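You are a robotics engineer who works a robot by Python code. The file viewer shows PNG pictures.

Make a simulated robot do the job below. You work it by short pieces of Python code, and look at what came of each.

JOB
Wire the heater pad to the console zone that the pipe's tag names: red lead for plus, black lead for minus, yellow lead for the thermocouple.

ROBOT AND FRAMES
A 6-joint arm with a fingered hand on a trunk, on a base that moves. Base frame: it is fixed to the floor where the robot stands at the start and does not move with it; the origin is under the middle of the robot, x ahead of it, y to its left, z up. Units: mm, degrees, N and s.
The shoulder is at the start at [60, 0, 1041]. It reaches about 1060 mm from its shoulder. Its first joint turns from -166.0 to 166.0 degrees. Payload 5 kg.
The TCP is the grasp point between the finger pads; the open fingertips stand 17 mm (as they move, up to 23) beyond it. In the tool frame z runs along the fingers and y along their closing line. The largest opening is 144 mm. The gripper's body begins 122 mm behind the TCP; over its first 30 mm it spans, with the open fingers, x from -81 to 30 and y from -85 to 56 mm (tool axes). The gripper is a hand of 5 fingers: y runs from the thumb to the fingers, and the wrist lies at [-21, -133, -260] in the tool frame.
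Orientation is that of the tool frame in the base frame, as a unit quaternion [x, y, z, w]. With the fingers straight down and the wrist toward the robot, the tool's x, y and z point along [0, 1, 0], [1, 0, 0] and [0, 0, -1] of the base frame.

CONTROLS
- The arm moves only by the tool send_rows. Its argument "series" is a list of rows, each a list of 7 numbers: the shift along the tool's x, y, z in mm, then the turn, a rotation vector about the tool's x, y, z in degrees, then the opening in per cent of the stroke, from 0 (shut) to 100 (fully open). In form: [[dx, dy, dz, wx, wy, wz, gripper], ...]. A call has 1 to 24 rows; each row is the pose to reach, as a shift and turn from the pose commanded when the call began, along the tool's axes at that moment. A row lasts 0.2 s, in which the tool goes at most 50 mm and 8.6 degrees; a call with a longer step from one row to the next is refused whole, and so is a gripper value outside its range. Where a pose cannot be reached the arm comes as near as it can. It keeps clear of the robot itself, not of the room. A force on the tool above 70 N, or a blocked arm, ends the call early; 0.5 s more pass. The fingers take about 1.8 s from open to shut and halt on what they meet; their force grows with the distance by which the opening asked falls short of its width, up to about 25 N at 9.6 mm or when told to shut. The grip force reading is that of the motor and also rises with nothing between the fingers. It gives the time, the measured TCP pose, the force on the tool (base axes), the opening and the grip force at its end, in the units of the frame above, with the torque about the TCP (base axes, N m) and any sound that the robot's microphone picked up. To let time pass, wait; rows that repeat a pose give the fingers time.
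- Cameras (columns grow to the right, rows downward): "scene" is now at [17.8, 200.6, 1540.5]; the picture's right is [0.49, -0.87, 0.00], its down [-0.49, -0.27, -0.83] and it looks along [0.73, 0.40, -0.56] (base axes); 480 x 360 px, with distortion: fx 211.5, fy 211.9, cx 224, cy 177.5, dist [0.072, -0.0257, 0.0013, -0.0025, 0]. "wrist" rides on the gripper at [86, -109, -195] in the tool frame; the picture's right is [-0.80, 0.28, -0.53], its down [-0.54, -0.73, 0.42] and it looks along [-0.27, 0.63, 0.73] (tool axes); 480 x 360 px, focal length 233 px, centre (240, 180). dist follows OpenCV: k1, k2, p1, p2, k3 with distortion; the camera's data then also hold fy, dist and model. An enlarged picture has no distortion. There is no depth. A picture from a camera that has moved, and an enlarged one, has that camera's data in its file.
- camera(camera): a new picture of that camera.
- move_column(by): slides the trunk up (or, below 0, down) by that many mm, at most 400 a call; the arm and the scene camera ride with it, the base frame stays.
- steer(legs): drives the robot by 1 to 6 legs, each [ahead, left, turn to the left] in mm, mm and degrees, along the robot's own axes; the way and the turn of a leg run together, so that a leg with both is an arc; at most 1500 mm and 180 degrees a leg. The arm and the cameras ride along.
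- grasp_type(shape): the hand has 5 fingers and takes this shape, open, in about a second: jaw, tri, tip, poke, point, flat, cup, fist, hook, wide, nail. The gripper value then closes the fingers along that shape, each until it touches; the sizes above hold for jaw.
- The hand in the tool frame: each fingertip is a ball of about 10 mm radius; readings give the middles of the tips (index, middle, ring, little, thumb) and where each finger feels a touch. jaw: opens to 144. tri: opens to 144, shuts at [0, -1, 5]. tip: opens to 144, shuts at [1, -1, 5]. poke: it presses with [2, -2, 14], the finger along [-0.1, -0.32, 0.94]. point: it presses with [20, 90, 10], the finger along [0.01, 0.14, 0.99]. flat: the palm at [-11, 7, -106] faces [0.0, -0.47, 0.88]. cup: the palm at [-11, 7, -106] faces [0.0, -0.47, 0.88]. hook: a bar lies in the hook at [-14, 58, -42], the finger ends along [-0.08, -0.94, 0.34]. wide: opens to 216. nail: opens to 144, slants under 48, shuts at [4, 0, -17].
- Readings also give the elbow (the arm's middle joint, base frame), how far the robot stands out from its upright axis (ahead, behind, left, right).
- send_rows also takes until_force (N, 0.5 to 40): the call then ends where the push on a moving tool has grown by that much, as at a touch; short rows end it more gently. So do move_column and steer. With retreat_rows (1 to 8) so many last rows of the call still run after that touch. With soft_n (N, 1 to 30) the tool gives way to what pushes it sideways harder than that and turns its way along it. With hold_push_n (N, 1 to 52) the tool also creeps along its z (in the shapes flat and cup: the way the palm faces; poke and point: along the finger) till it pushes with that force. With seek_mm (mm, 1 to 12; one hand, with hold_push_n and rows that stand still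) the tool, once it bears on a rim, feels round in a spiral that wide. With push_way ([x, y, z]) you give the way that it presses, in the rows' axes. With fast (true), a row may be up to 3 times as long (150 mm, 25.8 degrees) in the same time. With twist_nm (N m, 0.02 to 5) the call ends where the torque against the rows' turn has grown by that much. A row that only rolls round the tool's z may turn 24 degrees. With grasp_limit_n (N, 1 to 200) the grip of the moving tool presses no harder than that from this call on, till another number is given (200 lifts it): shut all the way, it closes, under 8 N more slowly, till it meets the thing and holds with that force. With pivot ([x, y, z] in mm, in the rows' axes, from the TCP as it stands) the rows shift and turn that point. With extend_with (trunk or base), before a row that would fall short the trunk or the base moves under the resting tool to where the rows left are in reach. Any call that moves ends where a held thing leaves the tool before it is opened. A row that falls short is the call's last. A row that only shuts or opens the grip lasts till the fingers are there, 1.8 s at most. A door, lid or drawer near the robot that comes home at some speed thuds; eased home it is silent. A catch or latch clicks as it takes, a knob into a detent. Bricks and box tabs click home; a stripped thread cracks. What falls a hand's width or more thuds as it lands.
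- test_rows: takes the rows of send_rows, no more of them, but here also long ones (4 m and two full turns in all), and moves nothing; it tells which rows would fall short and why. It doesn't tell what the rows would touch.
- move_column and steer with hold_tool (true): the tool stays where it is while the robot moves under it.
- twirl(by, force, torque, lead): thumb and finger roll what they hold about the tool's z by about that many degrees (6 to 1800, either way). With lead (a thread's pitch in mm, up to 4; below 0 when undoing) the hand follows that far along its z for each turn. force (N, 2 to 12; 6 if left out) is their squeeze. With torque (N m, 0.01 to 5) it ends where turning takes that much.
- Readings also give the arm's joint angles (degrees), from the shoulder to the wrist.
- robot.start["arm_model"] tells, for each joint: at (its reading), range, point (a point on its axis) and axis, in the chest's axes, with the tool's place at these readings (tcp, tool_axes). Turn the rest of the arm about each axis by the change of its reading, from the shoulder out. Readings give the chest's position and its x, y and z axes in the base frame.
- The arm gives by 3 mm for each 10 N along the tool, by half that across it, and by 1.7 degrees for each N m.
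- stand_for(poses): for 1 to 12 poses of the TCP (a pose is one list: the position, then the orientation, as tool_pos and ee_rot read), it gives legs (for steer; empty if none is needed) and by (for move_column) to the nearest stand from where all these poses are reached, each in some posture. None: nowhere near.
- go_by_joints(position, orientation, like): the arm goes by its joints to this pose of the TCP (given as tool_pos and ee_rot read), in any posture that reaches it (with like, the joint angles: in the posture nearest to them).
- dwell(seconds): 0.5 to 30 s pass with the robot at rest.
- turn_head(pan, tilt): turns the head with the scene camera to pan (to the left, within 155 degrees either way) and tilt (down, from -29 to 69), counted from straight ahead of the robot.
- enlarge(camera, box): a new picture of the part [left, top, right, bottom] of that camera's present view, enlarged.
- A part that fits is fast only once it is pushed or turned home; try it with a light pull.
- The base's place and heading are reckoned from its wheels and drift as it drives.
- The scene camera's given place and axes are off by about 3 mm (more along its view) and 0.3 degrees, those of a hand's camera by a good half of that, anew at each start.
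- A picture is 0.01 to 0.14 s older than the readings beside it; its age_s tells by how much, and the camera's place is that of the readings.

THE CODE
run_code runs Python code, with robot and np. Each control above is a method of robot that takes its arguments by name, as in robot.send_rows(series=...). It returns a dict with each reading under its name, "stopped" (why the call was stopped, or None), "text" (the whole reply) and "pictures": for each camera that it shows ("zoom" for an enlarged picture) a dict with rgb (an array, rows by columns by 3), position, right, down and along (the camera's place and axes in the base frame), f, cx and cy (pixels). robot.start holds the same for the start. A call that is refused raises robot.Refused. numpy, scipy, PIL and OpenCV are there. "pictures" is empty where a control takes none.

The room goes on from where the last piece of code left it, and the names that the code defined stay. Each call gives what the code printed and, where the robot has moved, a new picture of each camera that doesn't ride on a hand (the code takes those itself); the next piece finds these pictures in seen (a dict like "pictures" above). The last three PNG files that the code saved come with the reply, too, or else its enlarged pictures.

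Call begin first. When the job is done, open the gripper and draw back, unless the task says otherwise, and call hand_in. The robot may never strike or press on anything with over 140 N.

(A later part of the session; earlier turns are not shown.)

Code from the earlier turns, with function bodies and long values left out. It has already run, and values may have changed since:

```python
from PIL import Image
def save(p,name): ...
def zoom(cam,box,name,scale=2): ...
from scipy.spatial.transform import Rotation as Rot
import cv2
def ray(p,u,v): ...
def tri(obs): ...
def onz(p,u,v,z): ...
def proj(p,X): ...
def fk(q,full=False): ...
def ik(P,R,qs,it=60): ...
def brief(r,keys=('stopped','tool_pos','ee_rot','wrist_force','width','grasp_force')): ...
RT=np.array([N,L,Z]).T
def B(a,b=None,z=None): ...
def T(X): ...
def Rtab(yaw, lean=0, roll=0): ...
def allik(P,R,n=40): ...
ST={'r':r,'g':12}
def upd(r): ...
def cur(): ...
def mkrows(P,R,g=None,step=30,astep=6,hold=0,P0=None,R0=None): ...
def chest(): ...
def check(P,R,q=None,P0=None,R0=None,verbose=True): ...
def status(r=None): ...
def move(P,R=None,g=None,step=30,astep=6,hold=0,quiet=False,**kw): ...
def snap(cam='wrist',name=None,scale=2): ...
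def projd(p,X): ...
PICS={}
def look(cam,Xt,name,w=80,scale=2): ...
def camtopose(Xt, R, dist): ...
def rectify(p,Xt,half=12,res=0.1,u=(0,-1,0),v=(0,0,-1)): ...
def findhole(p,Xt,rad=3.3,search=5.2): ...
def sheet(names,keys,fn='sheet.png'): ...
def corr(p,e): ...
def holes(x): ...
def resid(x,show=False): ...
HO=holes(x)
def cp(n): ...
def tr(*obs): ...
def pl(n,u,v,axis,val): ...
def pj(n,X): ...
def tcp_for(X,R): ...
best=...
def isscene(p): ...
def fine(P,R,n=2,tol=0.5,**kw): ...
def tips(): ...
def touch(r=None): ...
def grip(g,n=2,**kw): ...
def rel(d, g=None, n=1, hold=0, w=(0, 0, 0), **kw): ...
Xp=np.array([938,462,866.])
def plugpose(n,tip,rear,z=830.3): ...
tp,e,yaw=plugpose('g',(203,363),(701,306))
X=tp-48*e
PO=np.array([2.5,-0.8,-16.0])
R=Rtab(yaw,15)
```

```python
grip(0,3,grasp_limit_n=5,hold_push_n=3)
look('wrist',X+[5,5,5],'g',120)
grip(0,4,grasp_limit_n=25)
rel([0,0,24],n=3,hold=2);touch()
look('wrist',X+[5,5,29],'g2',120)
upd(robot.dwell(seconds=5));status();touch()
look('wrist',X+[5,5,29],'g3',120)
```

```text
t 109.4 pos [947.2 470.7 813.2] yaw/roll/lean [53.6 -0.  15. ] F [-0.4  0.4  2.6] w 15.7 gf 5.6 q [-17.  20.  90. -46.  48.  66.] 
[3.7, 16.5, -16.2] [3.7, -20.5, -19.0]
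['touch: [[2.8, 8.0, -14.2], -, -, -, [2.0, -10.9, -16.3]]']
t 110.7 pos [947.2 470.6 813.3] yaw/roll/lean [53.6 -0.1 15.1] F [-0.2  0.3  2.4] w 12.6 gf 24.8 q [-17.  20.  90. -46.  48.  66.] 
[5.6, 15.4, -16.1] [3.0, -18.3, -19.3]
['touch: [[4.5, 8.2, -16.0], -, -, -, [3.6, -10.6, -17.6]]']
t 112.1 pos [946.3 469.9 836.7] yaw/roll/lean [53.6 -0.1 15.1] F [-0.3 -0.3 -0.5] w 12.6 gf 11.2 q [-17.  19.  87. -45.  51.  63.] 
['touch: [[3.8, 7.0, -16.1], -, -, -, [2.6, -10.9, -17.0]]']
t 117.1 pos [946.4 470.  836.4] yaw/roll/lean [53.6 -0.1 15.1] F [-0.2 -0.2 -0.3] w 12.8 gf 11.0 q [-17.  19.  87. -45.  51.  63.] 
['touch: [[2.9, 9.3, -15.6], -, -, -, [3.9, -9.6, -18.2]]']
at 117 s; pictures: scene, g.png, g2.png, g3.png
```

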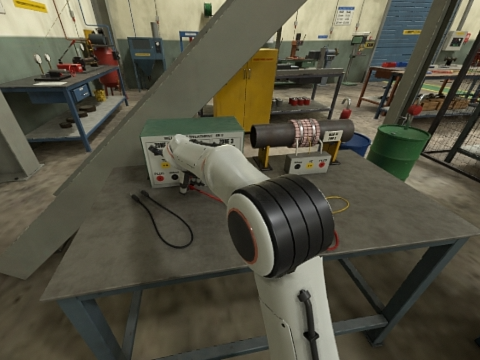

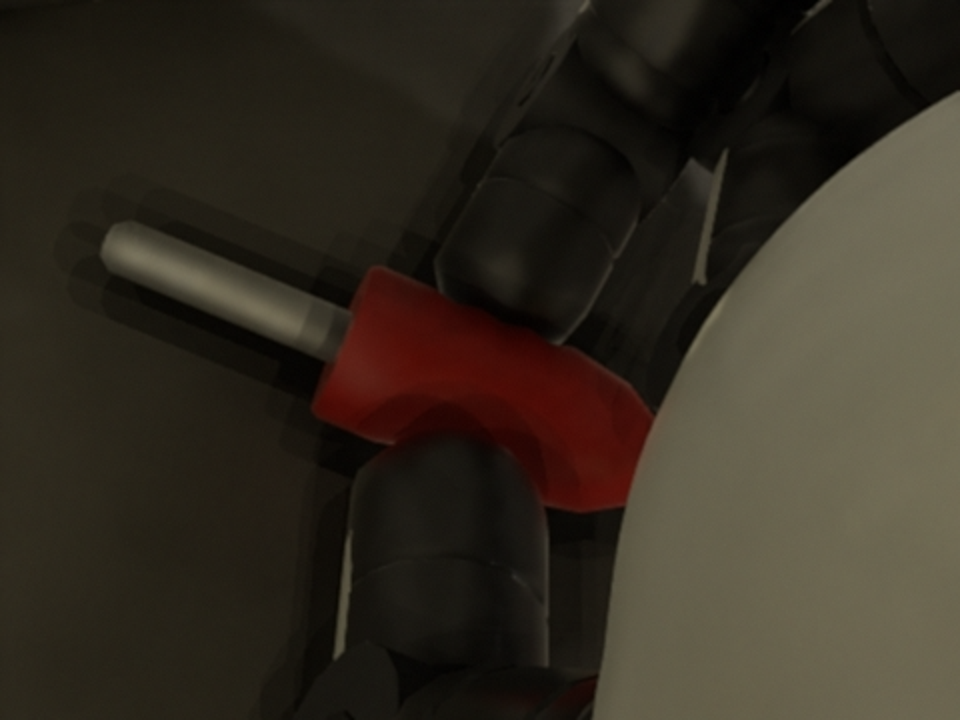

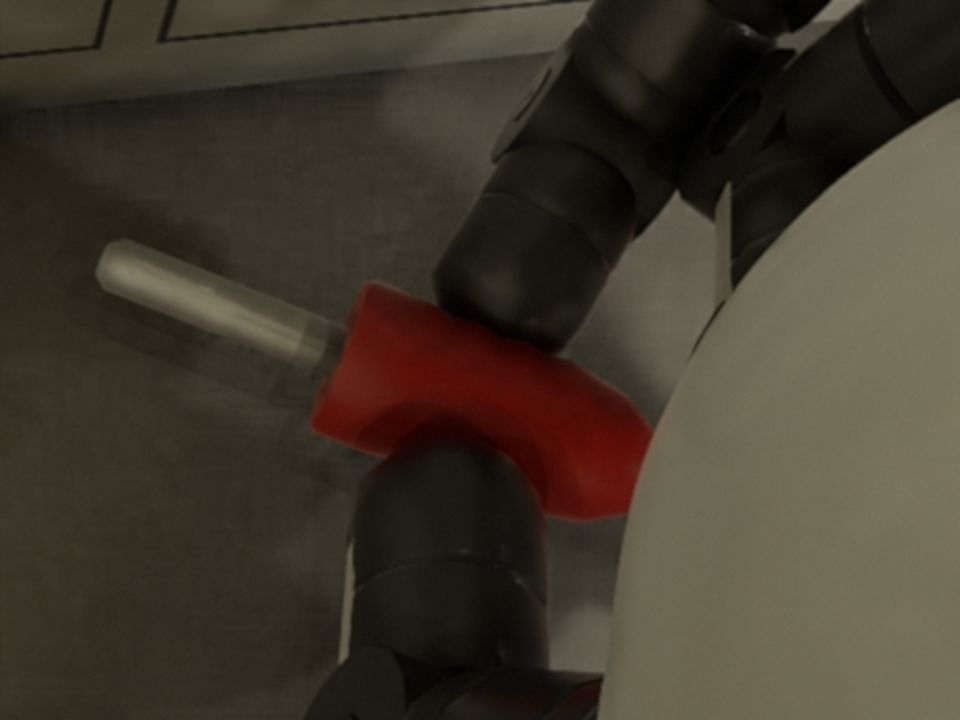

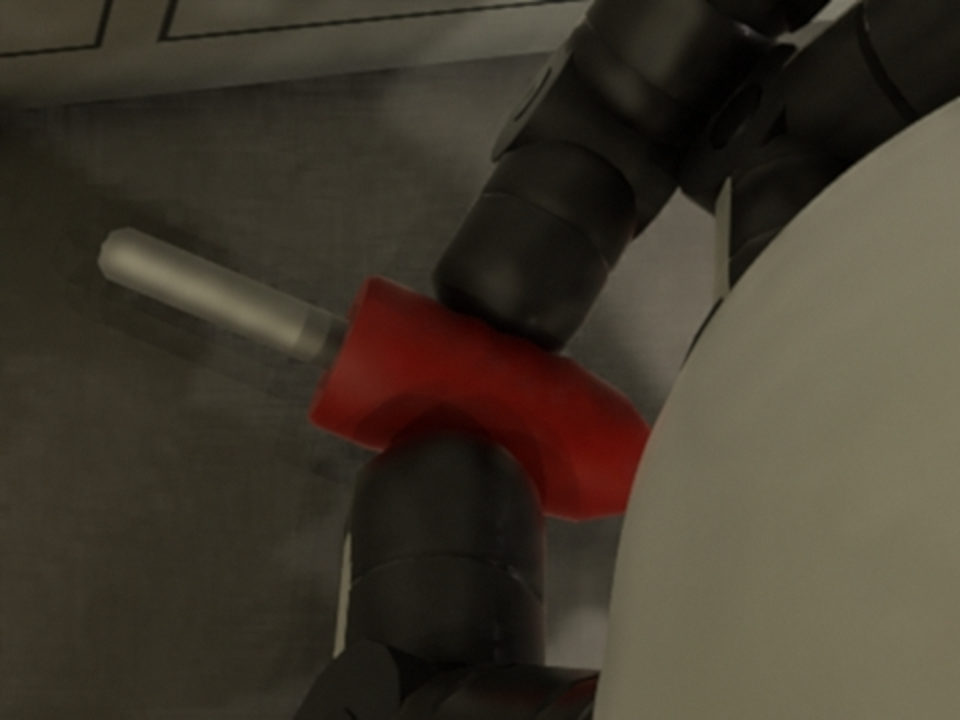

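```python
r=move(tcp_for(X+[0,0,-1],R),R,step=3,until_force=2.5)
grip(22,2)
R=Rtab(yaw,25)
move(tcp_for(X+[0,0,8],R),R,step=3,astep=2,until_force=4);touch()
look('scene',X+[-10,-20,15],'gs',60)
r=move(tcp_for(X+[0,0,-4],R),R,step=1.5,until_force=2.5);print(tips());touch()
look('wrist',X+[5,5,5],'g',120);look('scene',X+[-10,-20,15],'gs2',60)
```

```text
t 119.2 pos [948.4 468.9 814.5] yaw/roll/lean [53.  -0.2 14.6] F [-0.1  0.1  0.3] w 12.9 gf 11.4 q [-17.  20.  89. -47.  49.  66.] 
t 120.9 pos [948.3 468.8 814.9] yaw/roll/lean [53.  -0.1 14.6] F [ 0.5 -0.1  1.9] w 35.0 gf 9.5 q [-17.  20.  89. -46.  49.  66.] 
[3.6, 25.3, -16.0] [3.0, -31.1, -18.2]
['touch: [[-4.0, 18.8, -7.4], -, -, -, [-3.2, -22.1, -7.0]]']
t 121.8 pos [945.6 469.  813.3] yaw/roll/lean [53.   0.1 15.5] F [-0.5  0.5  2.9] w 31.0 gf 0.0 q [-17.  20.  90. -46.  48.  67.] STOP:stopped in row 2: the held thing left the tool; the commanded pose is now the measured one
['touch: [[-4.3, 19.4, -6.8], -, -, -, [-3.4, -17.3, -7.0]]']
t 123.0 pos [948.9 468.5 812.9] yaw/roll/lean [53.1 -0.3 19.5] F [ 0.3 -0.   4.6] w 32.4 gf 0.0 q [-16.  18.  93. -44.  42.  71.] STOP:stopped in row 3: the force on the tool changed by as much as was asked; the commanded pose now lies on the row's line, as far along as the tool got
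(array([967.8, 451.8, 829.3]), array([925. , 482.6, 830.6]))
['touch: [[-3.5, 20.1, -7.0], -, -, -, [-2.2, -19.2, -6.7]]']
at 123 s; pictures: scene, gs.png, g.png, gs2.png
```

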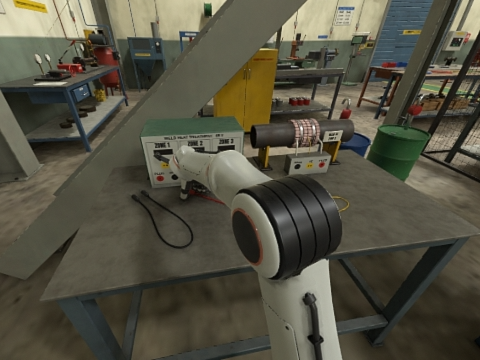

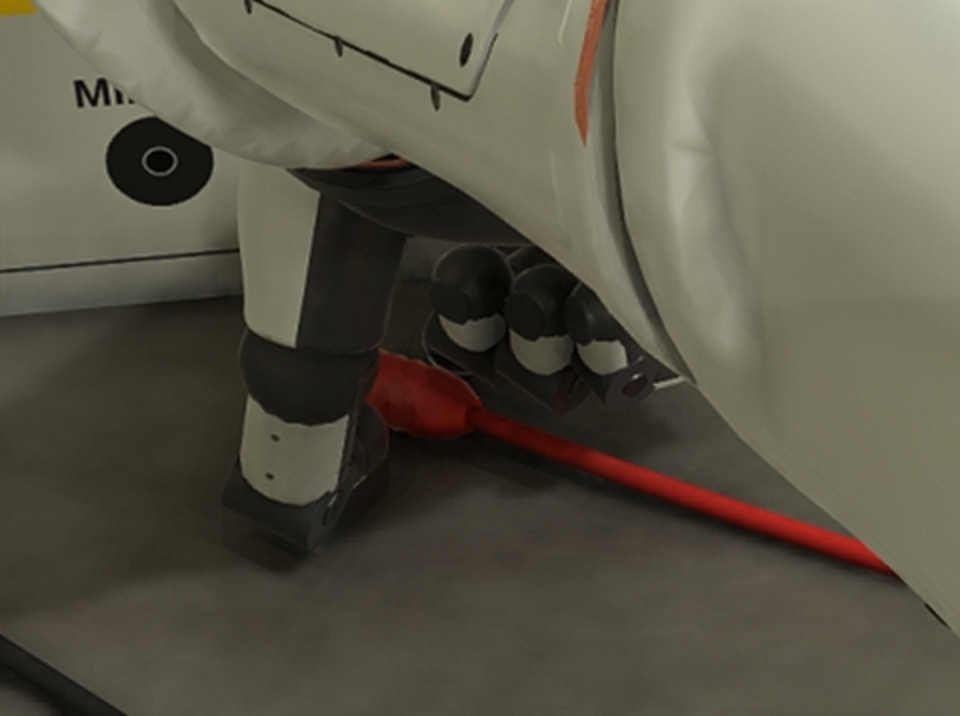

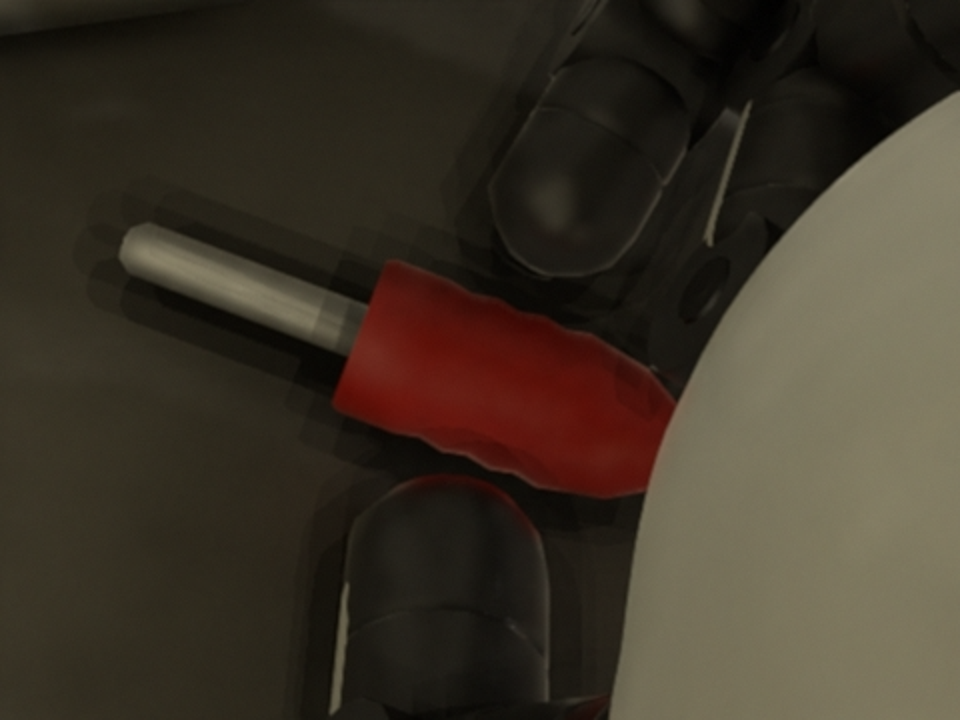

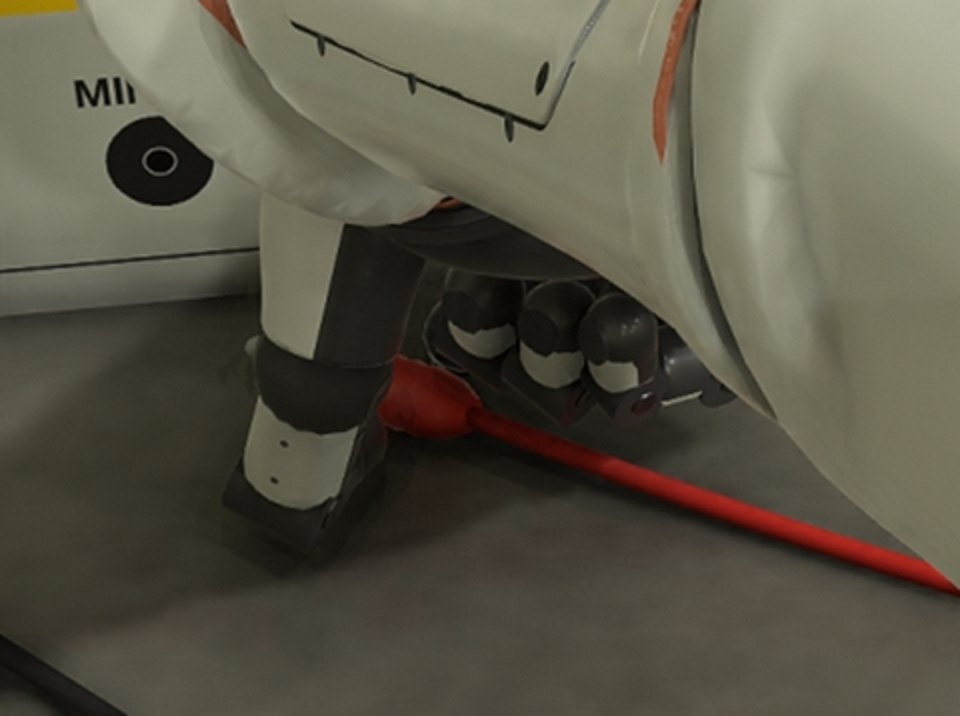

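```python
R=Rtab(yaw,28)
rel([0,0,8],n=2)
move(tcp_for(X+[0,0,8],R),R,step=3,astep=2);fine(tcp_for(X+[0,0,8],R),R);touch()
r=move(tcp_for(X+[0,0,-4],R),R,step=1.5,until_force=2.5);print(tips());touch()
look('wrist',X+[5,5,5],'g',120);look('scene',X+[-10,-20,15],'gs2',60);look('scene',X+[-30,50,200],'gs3',100)
```

```text
t 123.8 pos [946.4 468.2 819.9] yaw/roll/lean [52.9 -0.1 19.8] F [-0.2  0.4  0.3] w 32.2 gf 0.2 q [-16.  18.  93. -43.  42.  70.] 
t 125.1 pos [949.6 473.2 823.2] yaw/roll/lean [53.6  0.  28.3] F [-0.4 -0.3 -0.3] w 32.2 gf 0.0 q [-14.  15.  99. -38.  30.  75.] 
t 126.3 pos [949.3 475.1 821.8] yaw/roll/lean [53.1  0.1 28.1] F [-0.4  0.3  0.3] w 32.2 gf 0.1 q [-14.  15.  99. -39.  30.  76.] 
[]
t 128.3 pos [948.8 472.3 815.3] yaw/roll/lean [53.3  0.1 28.1] F [-0.2 -0.   0.7] w 32.3 gf 0.1 q [-14.  15. 100. -40.  29.  77.] STOP:stopped in row 8: the force on the tool changed by as much as was asked; the commanded pose now lies on the row's line, as far along as the tool got
(array([966.2, 452.8, 831.3]), array([923.9, 484.2, 831.9]))
['touch: [[-4.2, 20.0, -7.4], -, -, -, -]']
at 128 s; pictures: scene, g.png, gs2.png, gs3.png
```

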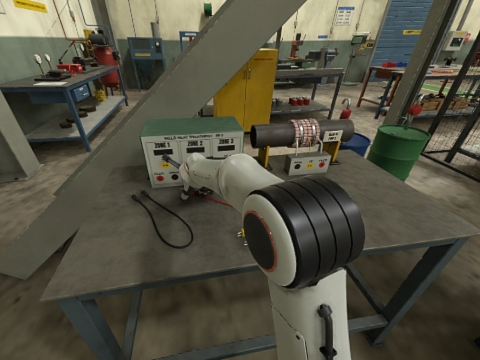

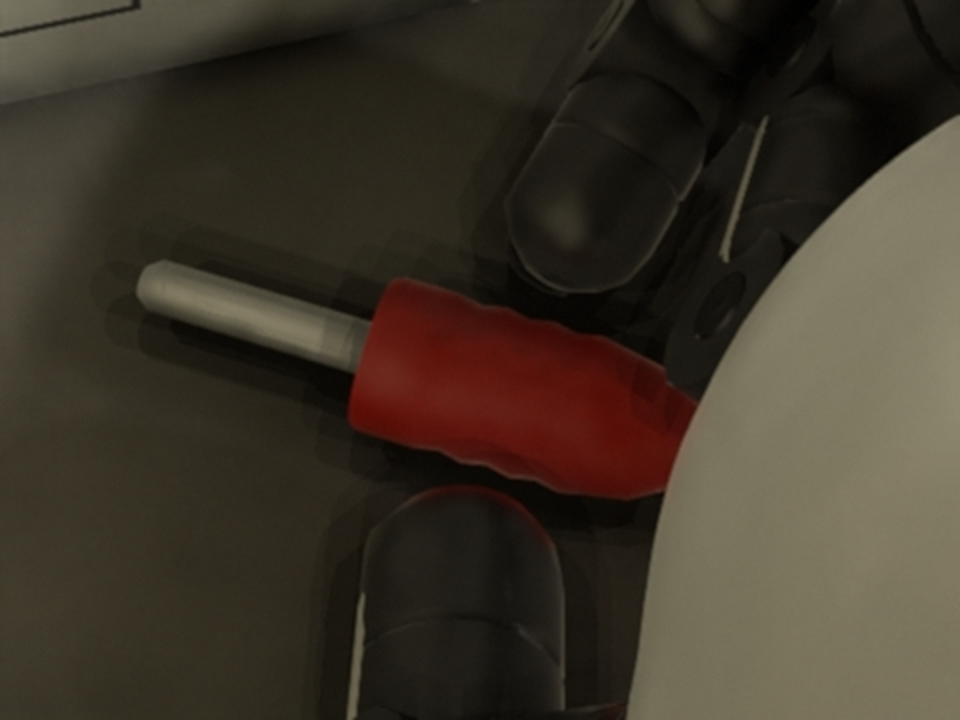

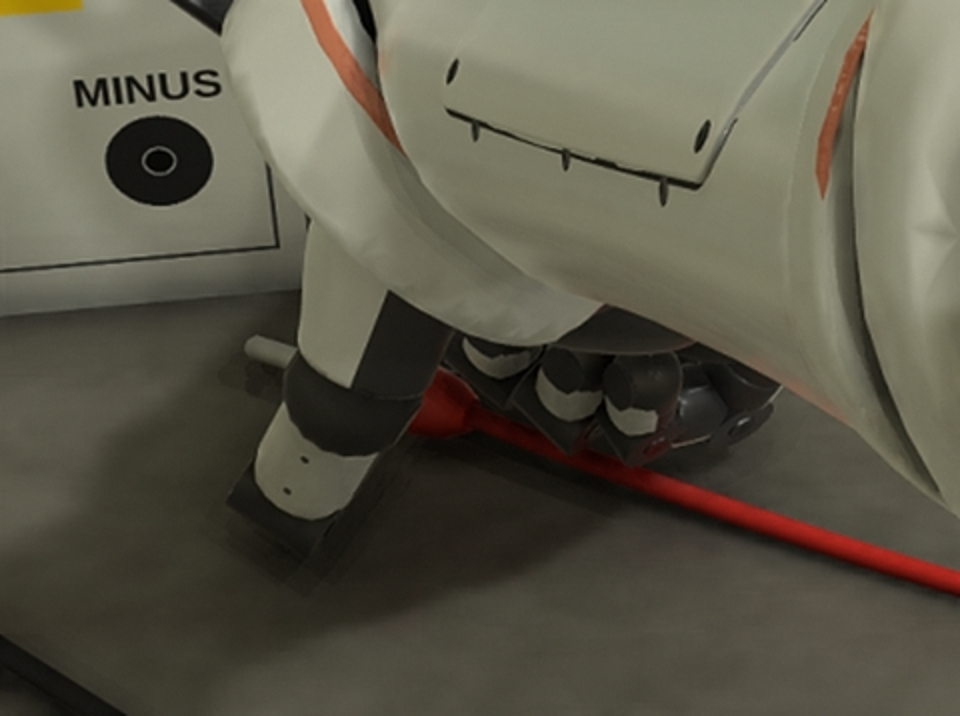

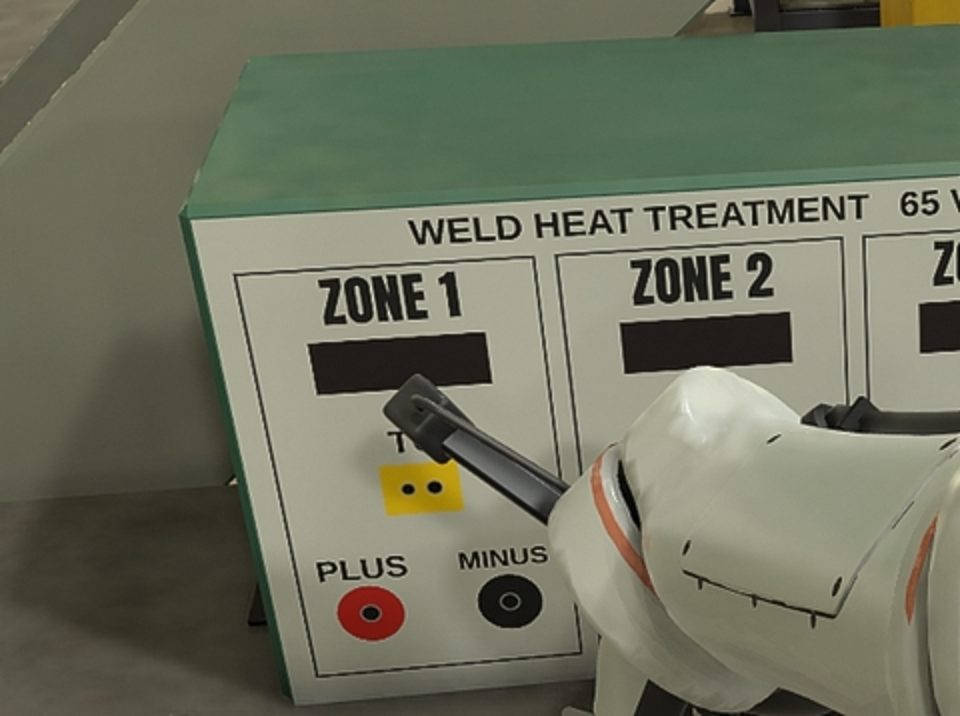

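```python
def way(d): return [float(v) for v in cur()[1].T@np.array(d,float)]
def pinch():
    grip(0,3,grasp_limit_n=5,hold_push_n=3,push_way=way([0,0,-1]))
    grip(0,3,grasp_limit_n=25)
POSE={}
_look=look
def look(cam,Xt,name,w=80,scale=2):
    POSE[name]=cur();return _look(cam,Xt,name,w,scale)
def intool(n,u,v,y=-1.3):
    p,R=POSE[n];o,d=ray(cp(n),u/2,v/2);o=R.T@(T(o)-p);d=R.T@T(d);return o+d*(y-o[1])/d[1]
def pin(): 
    p,R=cur();return p+R@PO
pinch()
rel([0,0,30],n=4,hold=1);touch()
look('wrist',pin()+15*e,'g',110);look('scene',pin()+15*e,'gs',48)
```

```text
t 130.4 pos [948.4 471.8 814.2] yaw/roll/lean [53.2  0.2 28.2] F [0.1 0.2 2.3] w 14.4 gf 4.4 q [-14.  15. 100. -40.  29.  78.] 
[3.6, 15.9, -15.2] [3.5, -20.2, -18.1]
['touch: [[2.0, 9.1, -13.1], -, -, -, [0.8, -14.6, -14.7]]']
t 131.5 pos [948.5 471.8 814.1] yaw/roll/lean [53.2  0.2 28. ] F [-0.4  0.4  2.6] w 11.5 gf 25.0 q [-14.  15. 100. -40.  29.  78.] 
[4.1, 13.8, -16.0] [3.7, -18.5, -17.9]
['touch: [[3.1, 7.5, -15.4], -, -, -, [3.1, -11.5, -16.9]]']
t 132.7 pos [949.2 471.5 842.9] yaw/roll/lean [53.2  0.2 28. ] F [ 0.7 -0.2 -0.1] w 11.6 gf 11.6 q [-14.  14.  98. -37.  33.  72.] 
['touch: [[3.6, 7.2, -16.0], -, -, -, [2.7, -12.1, -17.6]]']
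at 133 s; pictures: scene, g.png, gs.png
```

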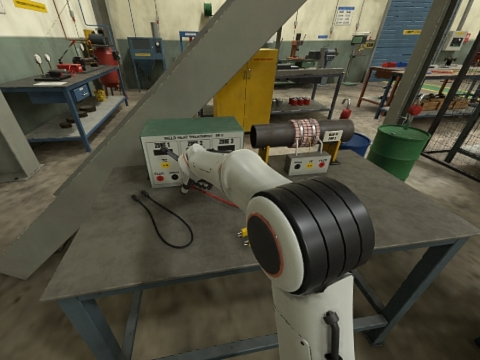

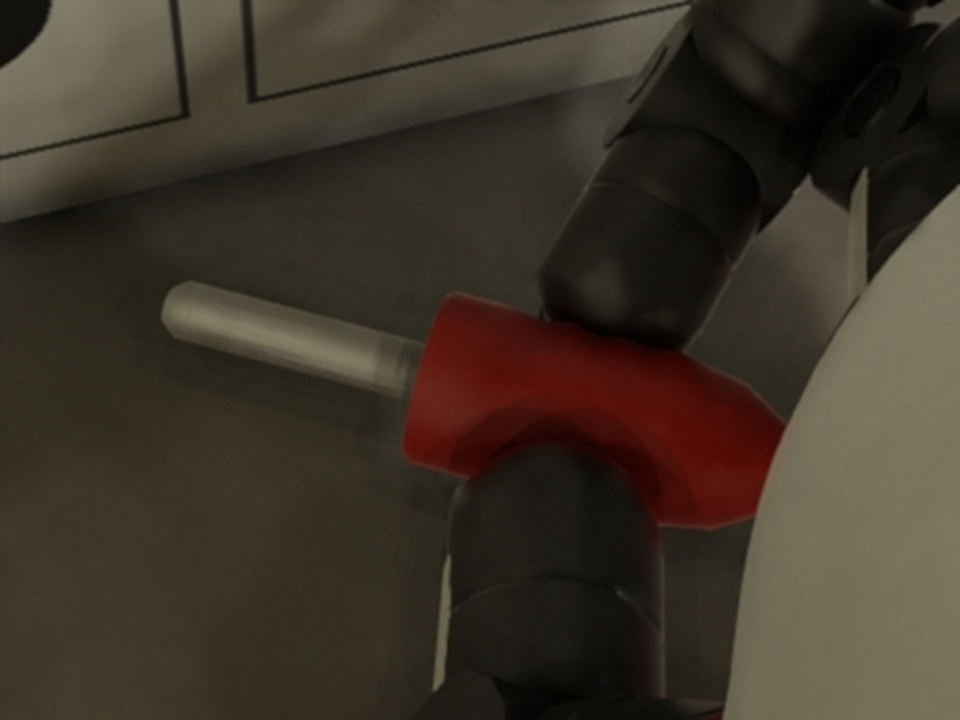

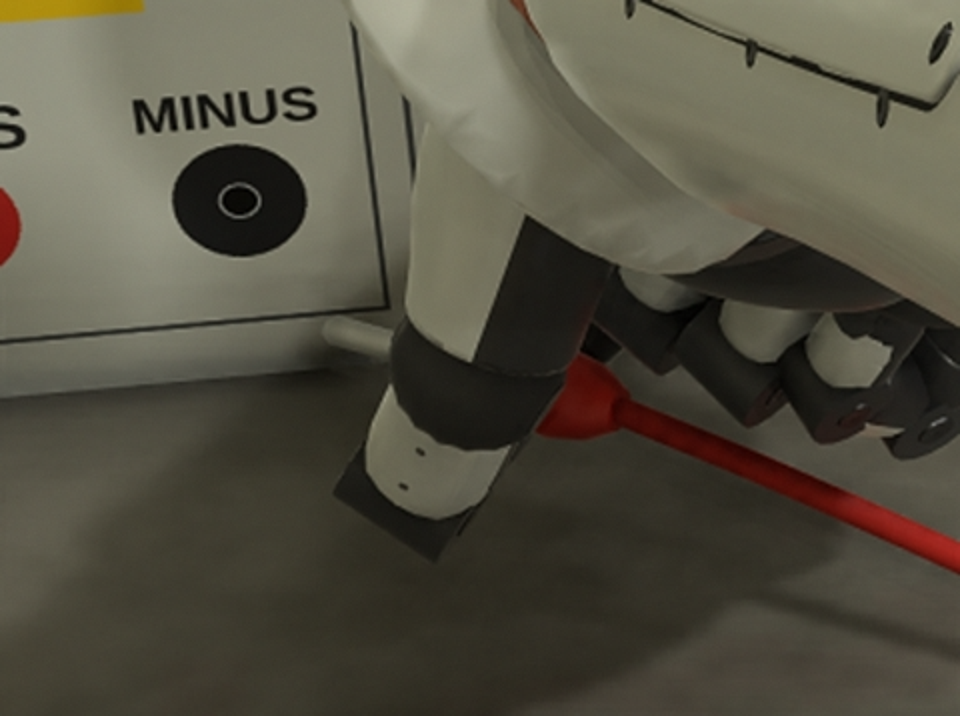

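```python
p_,R_=POSE['g']
Xt,res=tr(('g',164,307),('gs',324,328));print('tip',Xt,res,'tool',R_.T@(Xt-p_))
print('plane',intool('g',164,307,-2.3),intool('g',427,376,-2.3))
print('scene hole check',pl('gs',239,200,0,1012.5))
PO=np.array([3.2,-2.3,-16.2])
R=Rtab(0,28);Xp=np.array([945,462,864.])
move(tcp_for([935,462,864],R),R,step=12,astep=4);touch()
move(tcp_for(Xp,R),R,step=12,astep=4);touch()
look('wrist',pin()+[35,0,0],'g2',120)
```

```text
tip [967.4 509.6 860.3] [0.34, 0.34] tool [44.7 -8.2  4.2]
plane [42.4 -2.3 15.1] [16.  -2.3 -2.5]
scene hole check [1012.5  527.4  865.3]
t 136.0 pos [938.9 460.2 848.9] yaw/roll/lean [ 0.5 -0.2 28.3] F [-1.2  0.6 -1. ] w 10.8 gf 11.4 q [-27.  28.  76. -74.  91. 112.] 
['touch: [[4.5, 6.4, -15.0], -, -, -, [3.4, -11.5, -15.0]]']
t 136.7 pos [949.  459.4 846.7] yaw/roll/lean [-0.3 -0.2 27.7] F [ 0.1 -0.8  0.3] w 11.3 gf 11.3 q [-27.  31.  73. -74.  92. 110.] 
['touch: [[3.6, 7.6, -15.0], -, -, -, [3.3, -11.6, -14.8]]']
at 137 s; pictures: scene, g2.png
```

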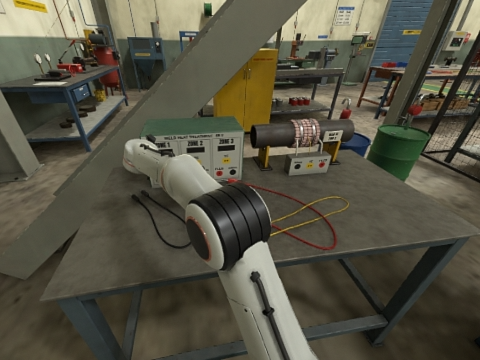

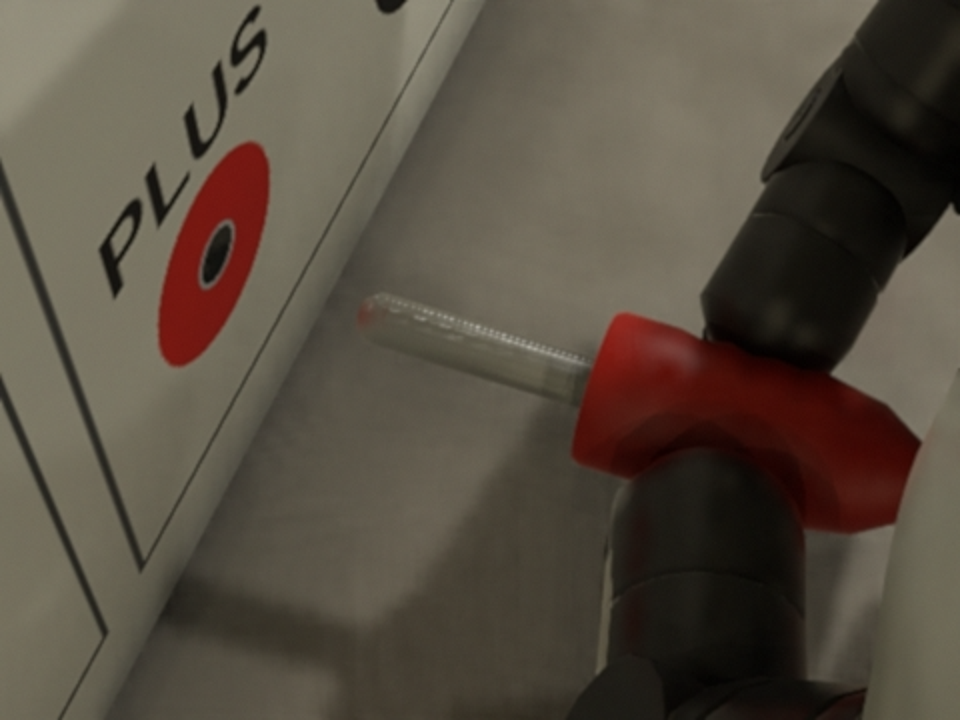

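```python
def toolrect(n,c,ax,size=(80,36),res=0.1):
    # picture n resampled on the plane through c (tool frame), facing the camera, with ax to the left
    p,R=POSE[n];q=cp(n);o=R.T@(T(q['position'])-p)
    d=(c-o)/np.linalg.norm(c-o);u=-(ax-d*(ax@d));u/=np.linalg.norm(u);v=np.cross(d,u)
    gu=(np.arange(int(size[0]/res))+.5)*res-size[0]/2;gv=(np.arange(int(size[1]/res))+.5)*res-size[1]/2
    U,V=np.meshgrid(gu,gv);X=(c+U[...,None]*u+V[...,None]*v)@R.T+p
    dd=X@RT.T-q['position'];z=dd@q['along']
    mx=q['cx']+q['f']*(dd@q['right'])/z-0.5;my=q['cy']+q['f']*(dd@q['down'])/z-0.5
    return cv2.remap(q['rgb'],mx.astype('f4'),my.astype('f4'),cv2.INTER_CUBIC)
tipT=np.array([44.7,-8.2,4.2]);axT=(tipT-PO)/np.linalg.norm(tipT-PO)
ims=[toolrect(n,tipT-30*axT,axT) for n in ('g','g2')]
im=np.vstack(ims);im=(255*(im/255.)**0.7).astype('u1')
for xx in range(0,800,100): im[::6,xx]=(0,255,0)
im[180,::6]=(0,255,0);im[540,::6]=(0,255,0)
Image.fromarray(im).save('cmp.png')
print(intool('g',164,307,-8.2),intool('g2',360,313,-8.2))
print(findhole(cp('g2'),HO['cp'])[3])
```

```text
[44.6 -8.2  3.6] [49.  -8.2 -5.4]
[1012.6  459.8  863.3]
at 137 s; pictures: cmp.png
```

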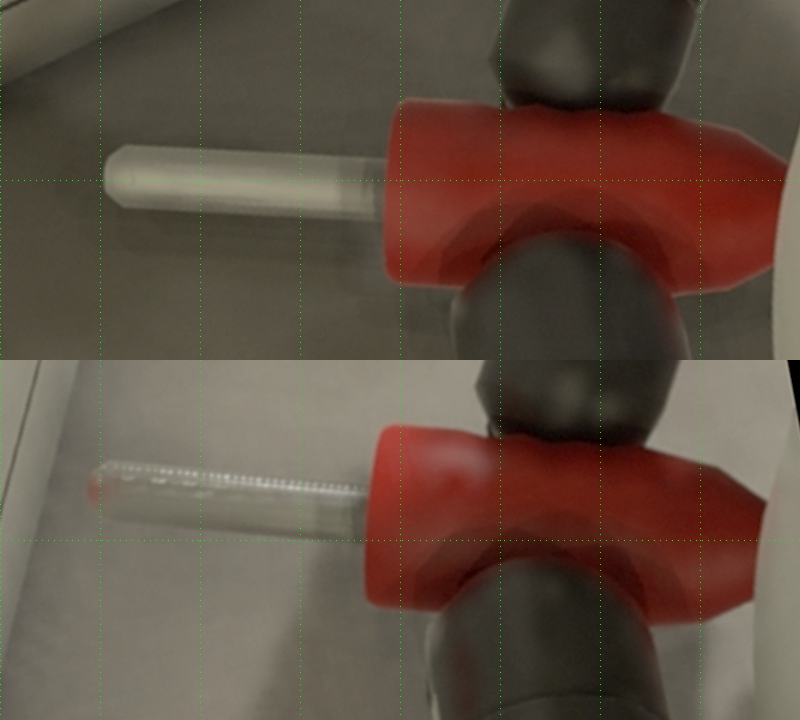

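```python
upd(robot.dwell(seconds=0.5));status();touch()
pw=snap('wrist');p_,R_=cur()
Cw=np.array([T(pw[k]) for k in ('right','down','along')]).T
CAMR=R_.T@Cw;CAMP=R_.T@(T(pw['position'])-p_);np.set_printoptions(precision=3);print(CAMR,CAMP);np.set_printoptions(precision=1)
def toolof(pw):
    Cw=np.array([T(pw[k]) for k in ('right','down','along')]).T
    R=Cw@np.linalg.inv(CAMR);return T(pw['position'])-R@CAMP,R
def look(cam,Xt,name,w=80,scale=2):
    pz=_look(cam,Xt,name,w,scale);POSE[name]=toolof(pz) if cam=='wrist' else cur();return pz
for n in ('g','g2'):
    print(POSE[n][0],toolof(PICS[n])[0]);POSE[n]=toolof(PICS[n])
look('wrist',pin()+[35,0,0],'g3',120)
def compare(names,c,ax,fn='cmp.png',size=(80,36)):
    im=np.vstack([toolrect(n,c,ax,size) for n in names]);im=(255*(im/255.)**0.7).astype('u1')
    for xx in range(0,im.shape[1],100): im[::6,xx]=(0,255,0)
    for i in range(len(names)): im[size[1]*5+size[1]*10*i,::6]=(0,255,0)
    Image.fromarray(im).save(fn)
compare(['g','g2','g3'],tipT-30*axT,axT,size=(80,30))
```

```text
t 137.9 pos [948.9 459.5 846.6] yaw/roll/lean [-0.3 -0.2 27.7] F [-0.4 -0.3 -0.4] w 11.3 gf 11.3 q [-27.  31.  73. -74.  92. 110.] 
['touch: [[4.1, 6.9, -14.9], -, -, -, [3.4, -10.7, -14.7]]']
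[[-0.797 -0.543 -0.266]
 [ 0.285 -0.725  0.627]
 [-0.533  0.423  0.733]] [  85.792 -106.973 -194.954]
[949.2 471.5 842.9] [945.8 471.8 841.5]
[949.  459.4 846.7] [949.  459.4 846.5]
at 138 s; pictures: scene, g3.png, cmp.png
```

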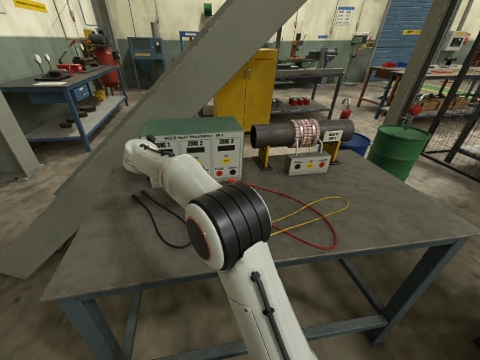

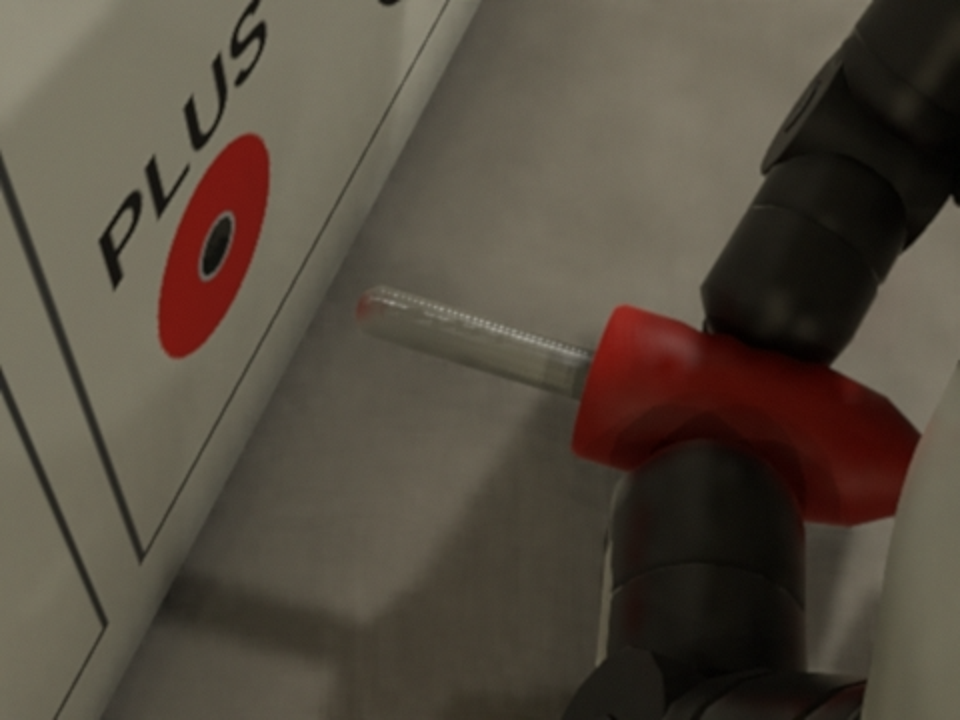

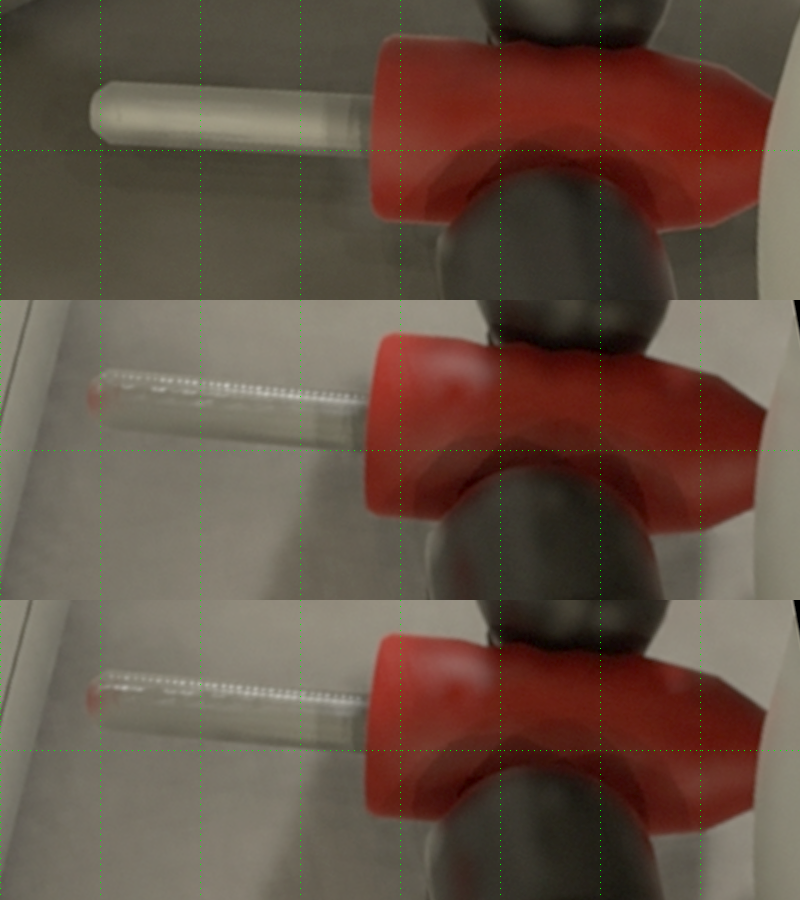

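```python
CAMP=np.array([86,-109,-195.])
for n in ('g','g2','g3'): POSE[n]=toolof(PICS[n]);print(POSE[n][0])
p_,R_=POSE['g']
Xt,res=tr(('g',164,307),('gs',324,328));tipT=R_.T@(Xt-p_);print('tip',Xt,res,'tool',tipT)
print('rear ray', pl('gs',618,409,2,859))
Xt2=Xt+(np.array(HO['cp'])+[0,65,0]-pl('gs',239,200,0,1012.5))*0
for y in (-2,-4,-6,-8): print(y,intool('g',164,307,y),intool('g',427,376,y),intool('g3',360,305,y),intool('g3',600,381,y))
print(T(PICS['gs']['position']))
```

```text
[947.4 470.5 841.3]
[948.8 457.4 846.4]
[948.8 457.5 846.5]
tip [967.4 509.6 860.3] [0.34, 0.34] tool [47.1 -7.4  3.6]
rear ray [929.7 451.8 859. ]
-2 [45.1 -2.  13.5] [18.8 -2.  -4. ] [46.4 -2.  10.1] [18.9 -2.  -4.4]
-4 [45.8 -4.   9.6] [20.  -4.  -7.6] [47.1 -4.   6.2] [20.1 -4.  -8. ]
-6 [46.5 -6.   5.7] [ 21.2  -6.  -11.2] [47.8 -6.   2.4] [ 21.4  -6.  -11.6]
-8 [47.3 -8.   1.8] [ 22.4  -8.  -14.7] [48.5 -8.  -1.5] [ 22.6  -8.  -15.1]
[ 223.1  454.7 1343.8]
at 138 s; pictures: none, as the robot has not moved
```

```python
def cmove(P,R,step=10,astep=3,hold=1,base=None,**kw):
    # move with the best estimate of the present pose as the base
    p0,r0=base if base is not None else best()
    rows=mkrows(P,R,None,step,astep,hold,p0,r0)
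    r=upd(robot.send_rows(series=rows[:24],**kw));status();return r
def best():
    pw=snap('wrist');pc,Rc=toolof(pw);p,R=cur()
    return pc,Rc
def alignR(ax,roll=0):
    R0=Rtab(0,np.degrees(np.arctan2(ax[2],ax[0])))
    v=R0@ax;w=np.cross(v,[1,0,0]);R1=Rot.from_rotvec(w/np.linalg.norm(w)*np.arcsin(np.linalg.norm(w))).as_matrix() if np.linalg.norm(w)>1e-9 else np.eye(3)
    return Rot.from_euler('x',roll,degrees=True).as_matrix()@R1@R0
tipT=np.array([47.9,-6.2,2.0]);axT=(tipT-PO)/np.linalg.norm(tipT-PO)
R=alignR(axT,10);P=HO['cp']-[6,0,0]-R@tipT
cmove(P,R);touch();print(P,best()[0])
look('wrist',HO['cp']-[25,0,0],'g4',110)
print(findhole(cp('g4'),HO['cp'])[3],HO['cp'])
compare(['g3','g4'],tipT-30*axT,axT,size=(90,30))
```

```text
t 139.2 pos [961.8 465.  848.8] yaw/roll/lean [-4.5 10.2 21.3] F [-0.1  0.5  0.4] w 11.4 gf 11.0 q [-23.  36.  60. -64.  99. 100.] 
['touch: [[3.3, 6.6, -15.5], -, -, -, [3.7, -11.3, -15.9]]']
[961.1 462.2 847.6] [962.5 464.4 847.4]
[1012.6  463.8  868.8] [1012.6  461.9  864. ]
at 139 s; pictures: scene, g4.png, cmp.png
```

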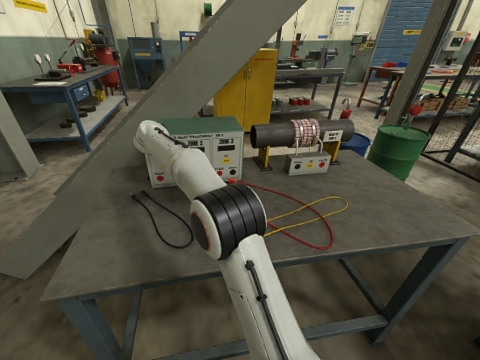

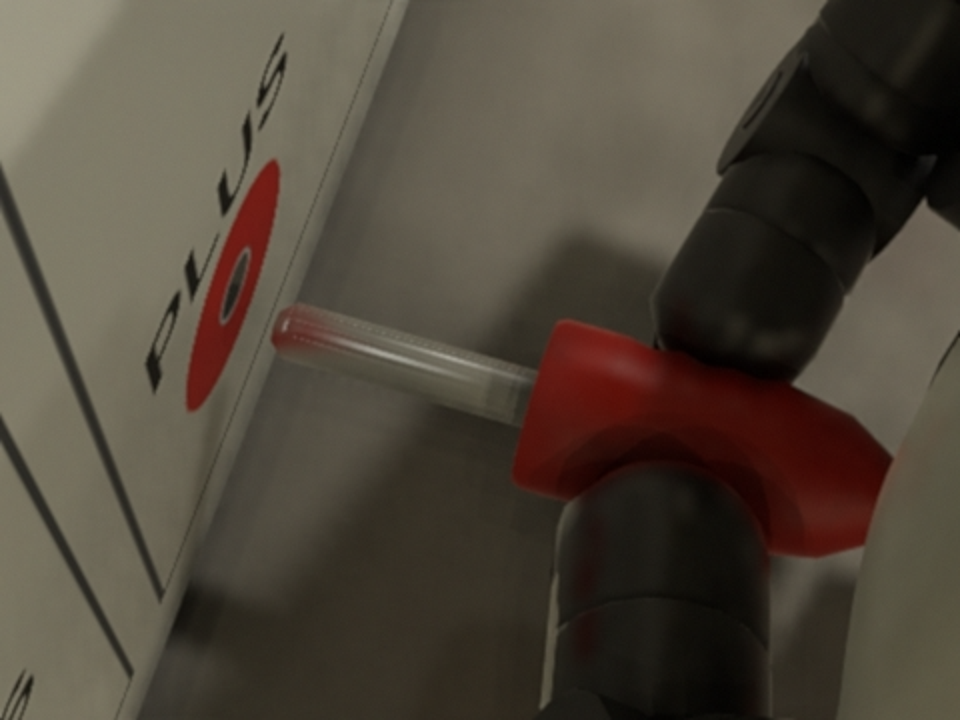

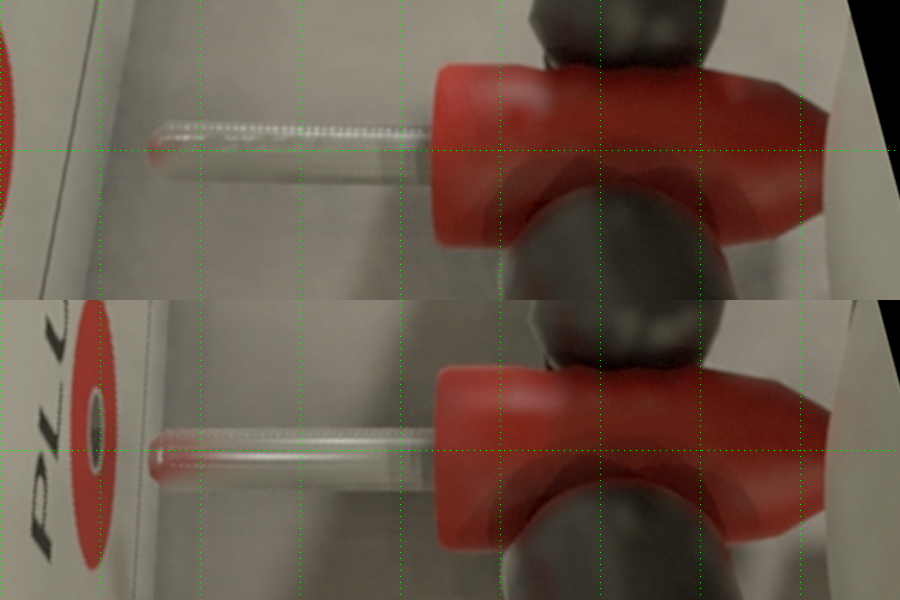

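```python
rel([2,-3.2,-0.9],n=1,hold=1)
look('wrist',HO['cp']-[25,0,0],'g5',110)
r=rel([12,0,0],n=12,until_force=3);touch()
look('wrist',HO['cp']-[25,0,0],'g6',110)
print(POSE['g5'][0],POSE['g6'][0])
compare(['g4','g5','g6'],tipT-30*axT,axT,size=(90,24))
```

```text
t 140.3 pos [963.1 461.1 847.7] yaw/roll/lean [-5.  10.1 21.3] F [-0.4  1.1 -0.8] w 11.4 gf 11.0 q [-22.  36.  60. -64.  99. 100.] 
t 142.2 pos [967.3 462.1 847.4] yaw/roll/lean [-5.  10.  21.5] F [-1.2  0.2 -0.2] w 11.4 gf 14.8 q [-22.  36.  59. -64.  99.  99.] STOP:stopped in row 6: the force on the tool changed by as much as was asked; the commanded pose now lies on the row's line, as far along as the tool got
['touch: [[3.7, 6.3, -14.7], -, -, -, [2.3, -12.0, -15.0]]']
[964.9 460.3 847.6] [966.  460.5 846.3]
at 142 s; pictures: scene, g5.png, g6.png, cmp.png
```

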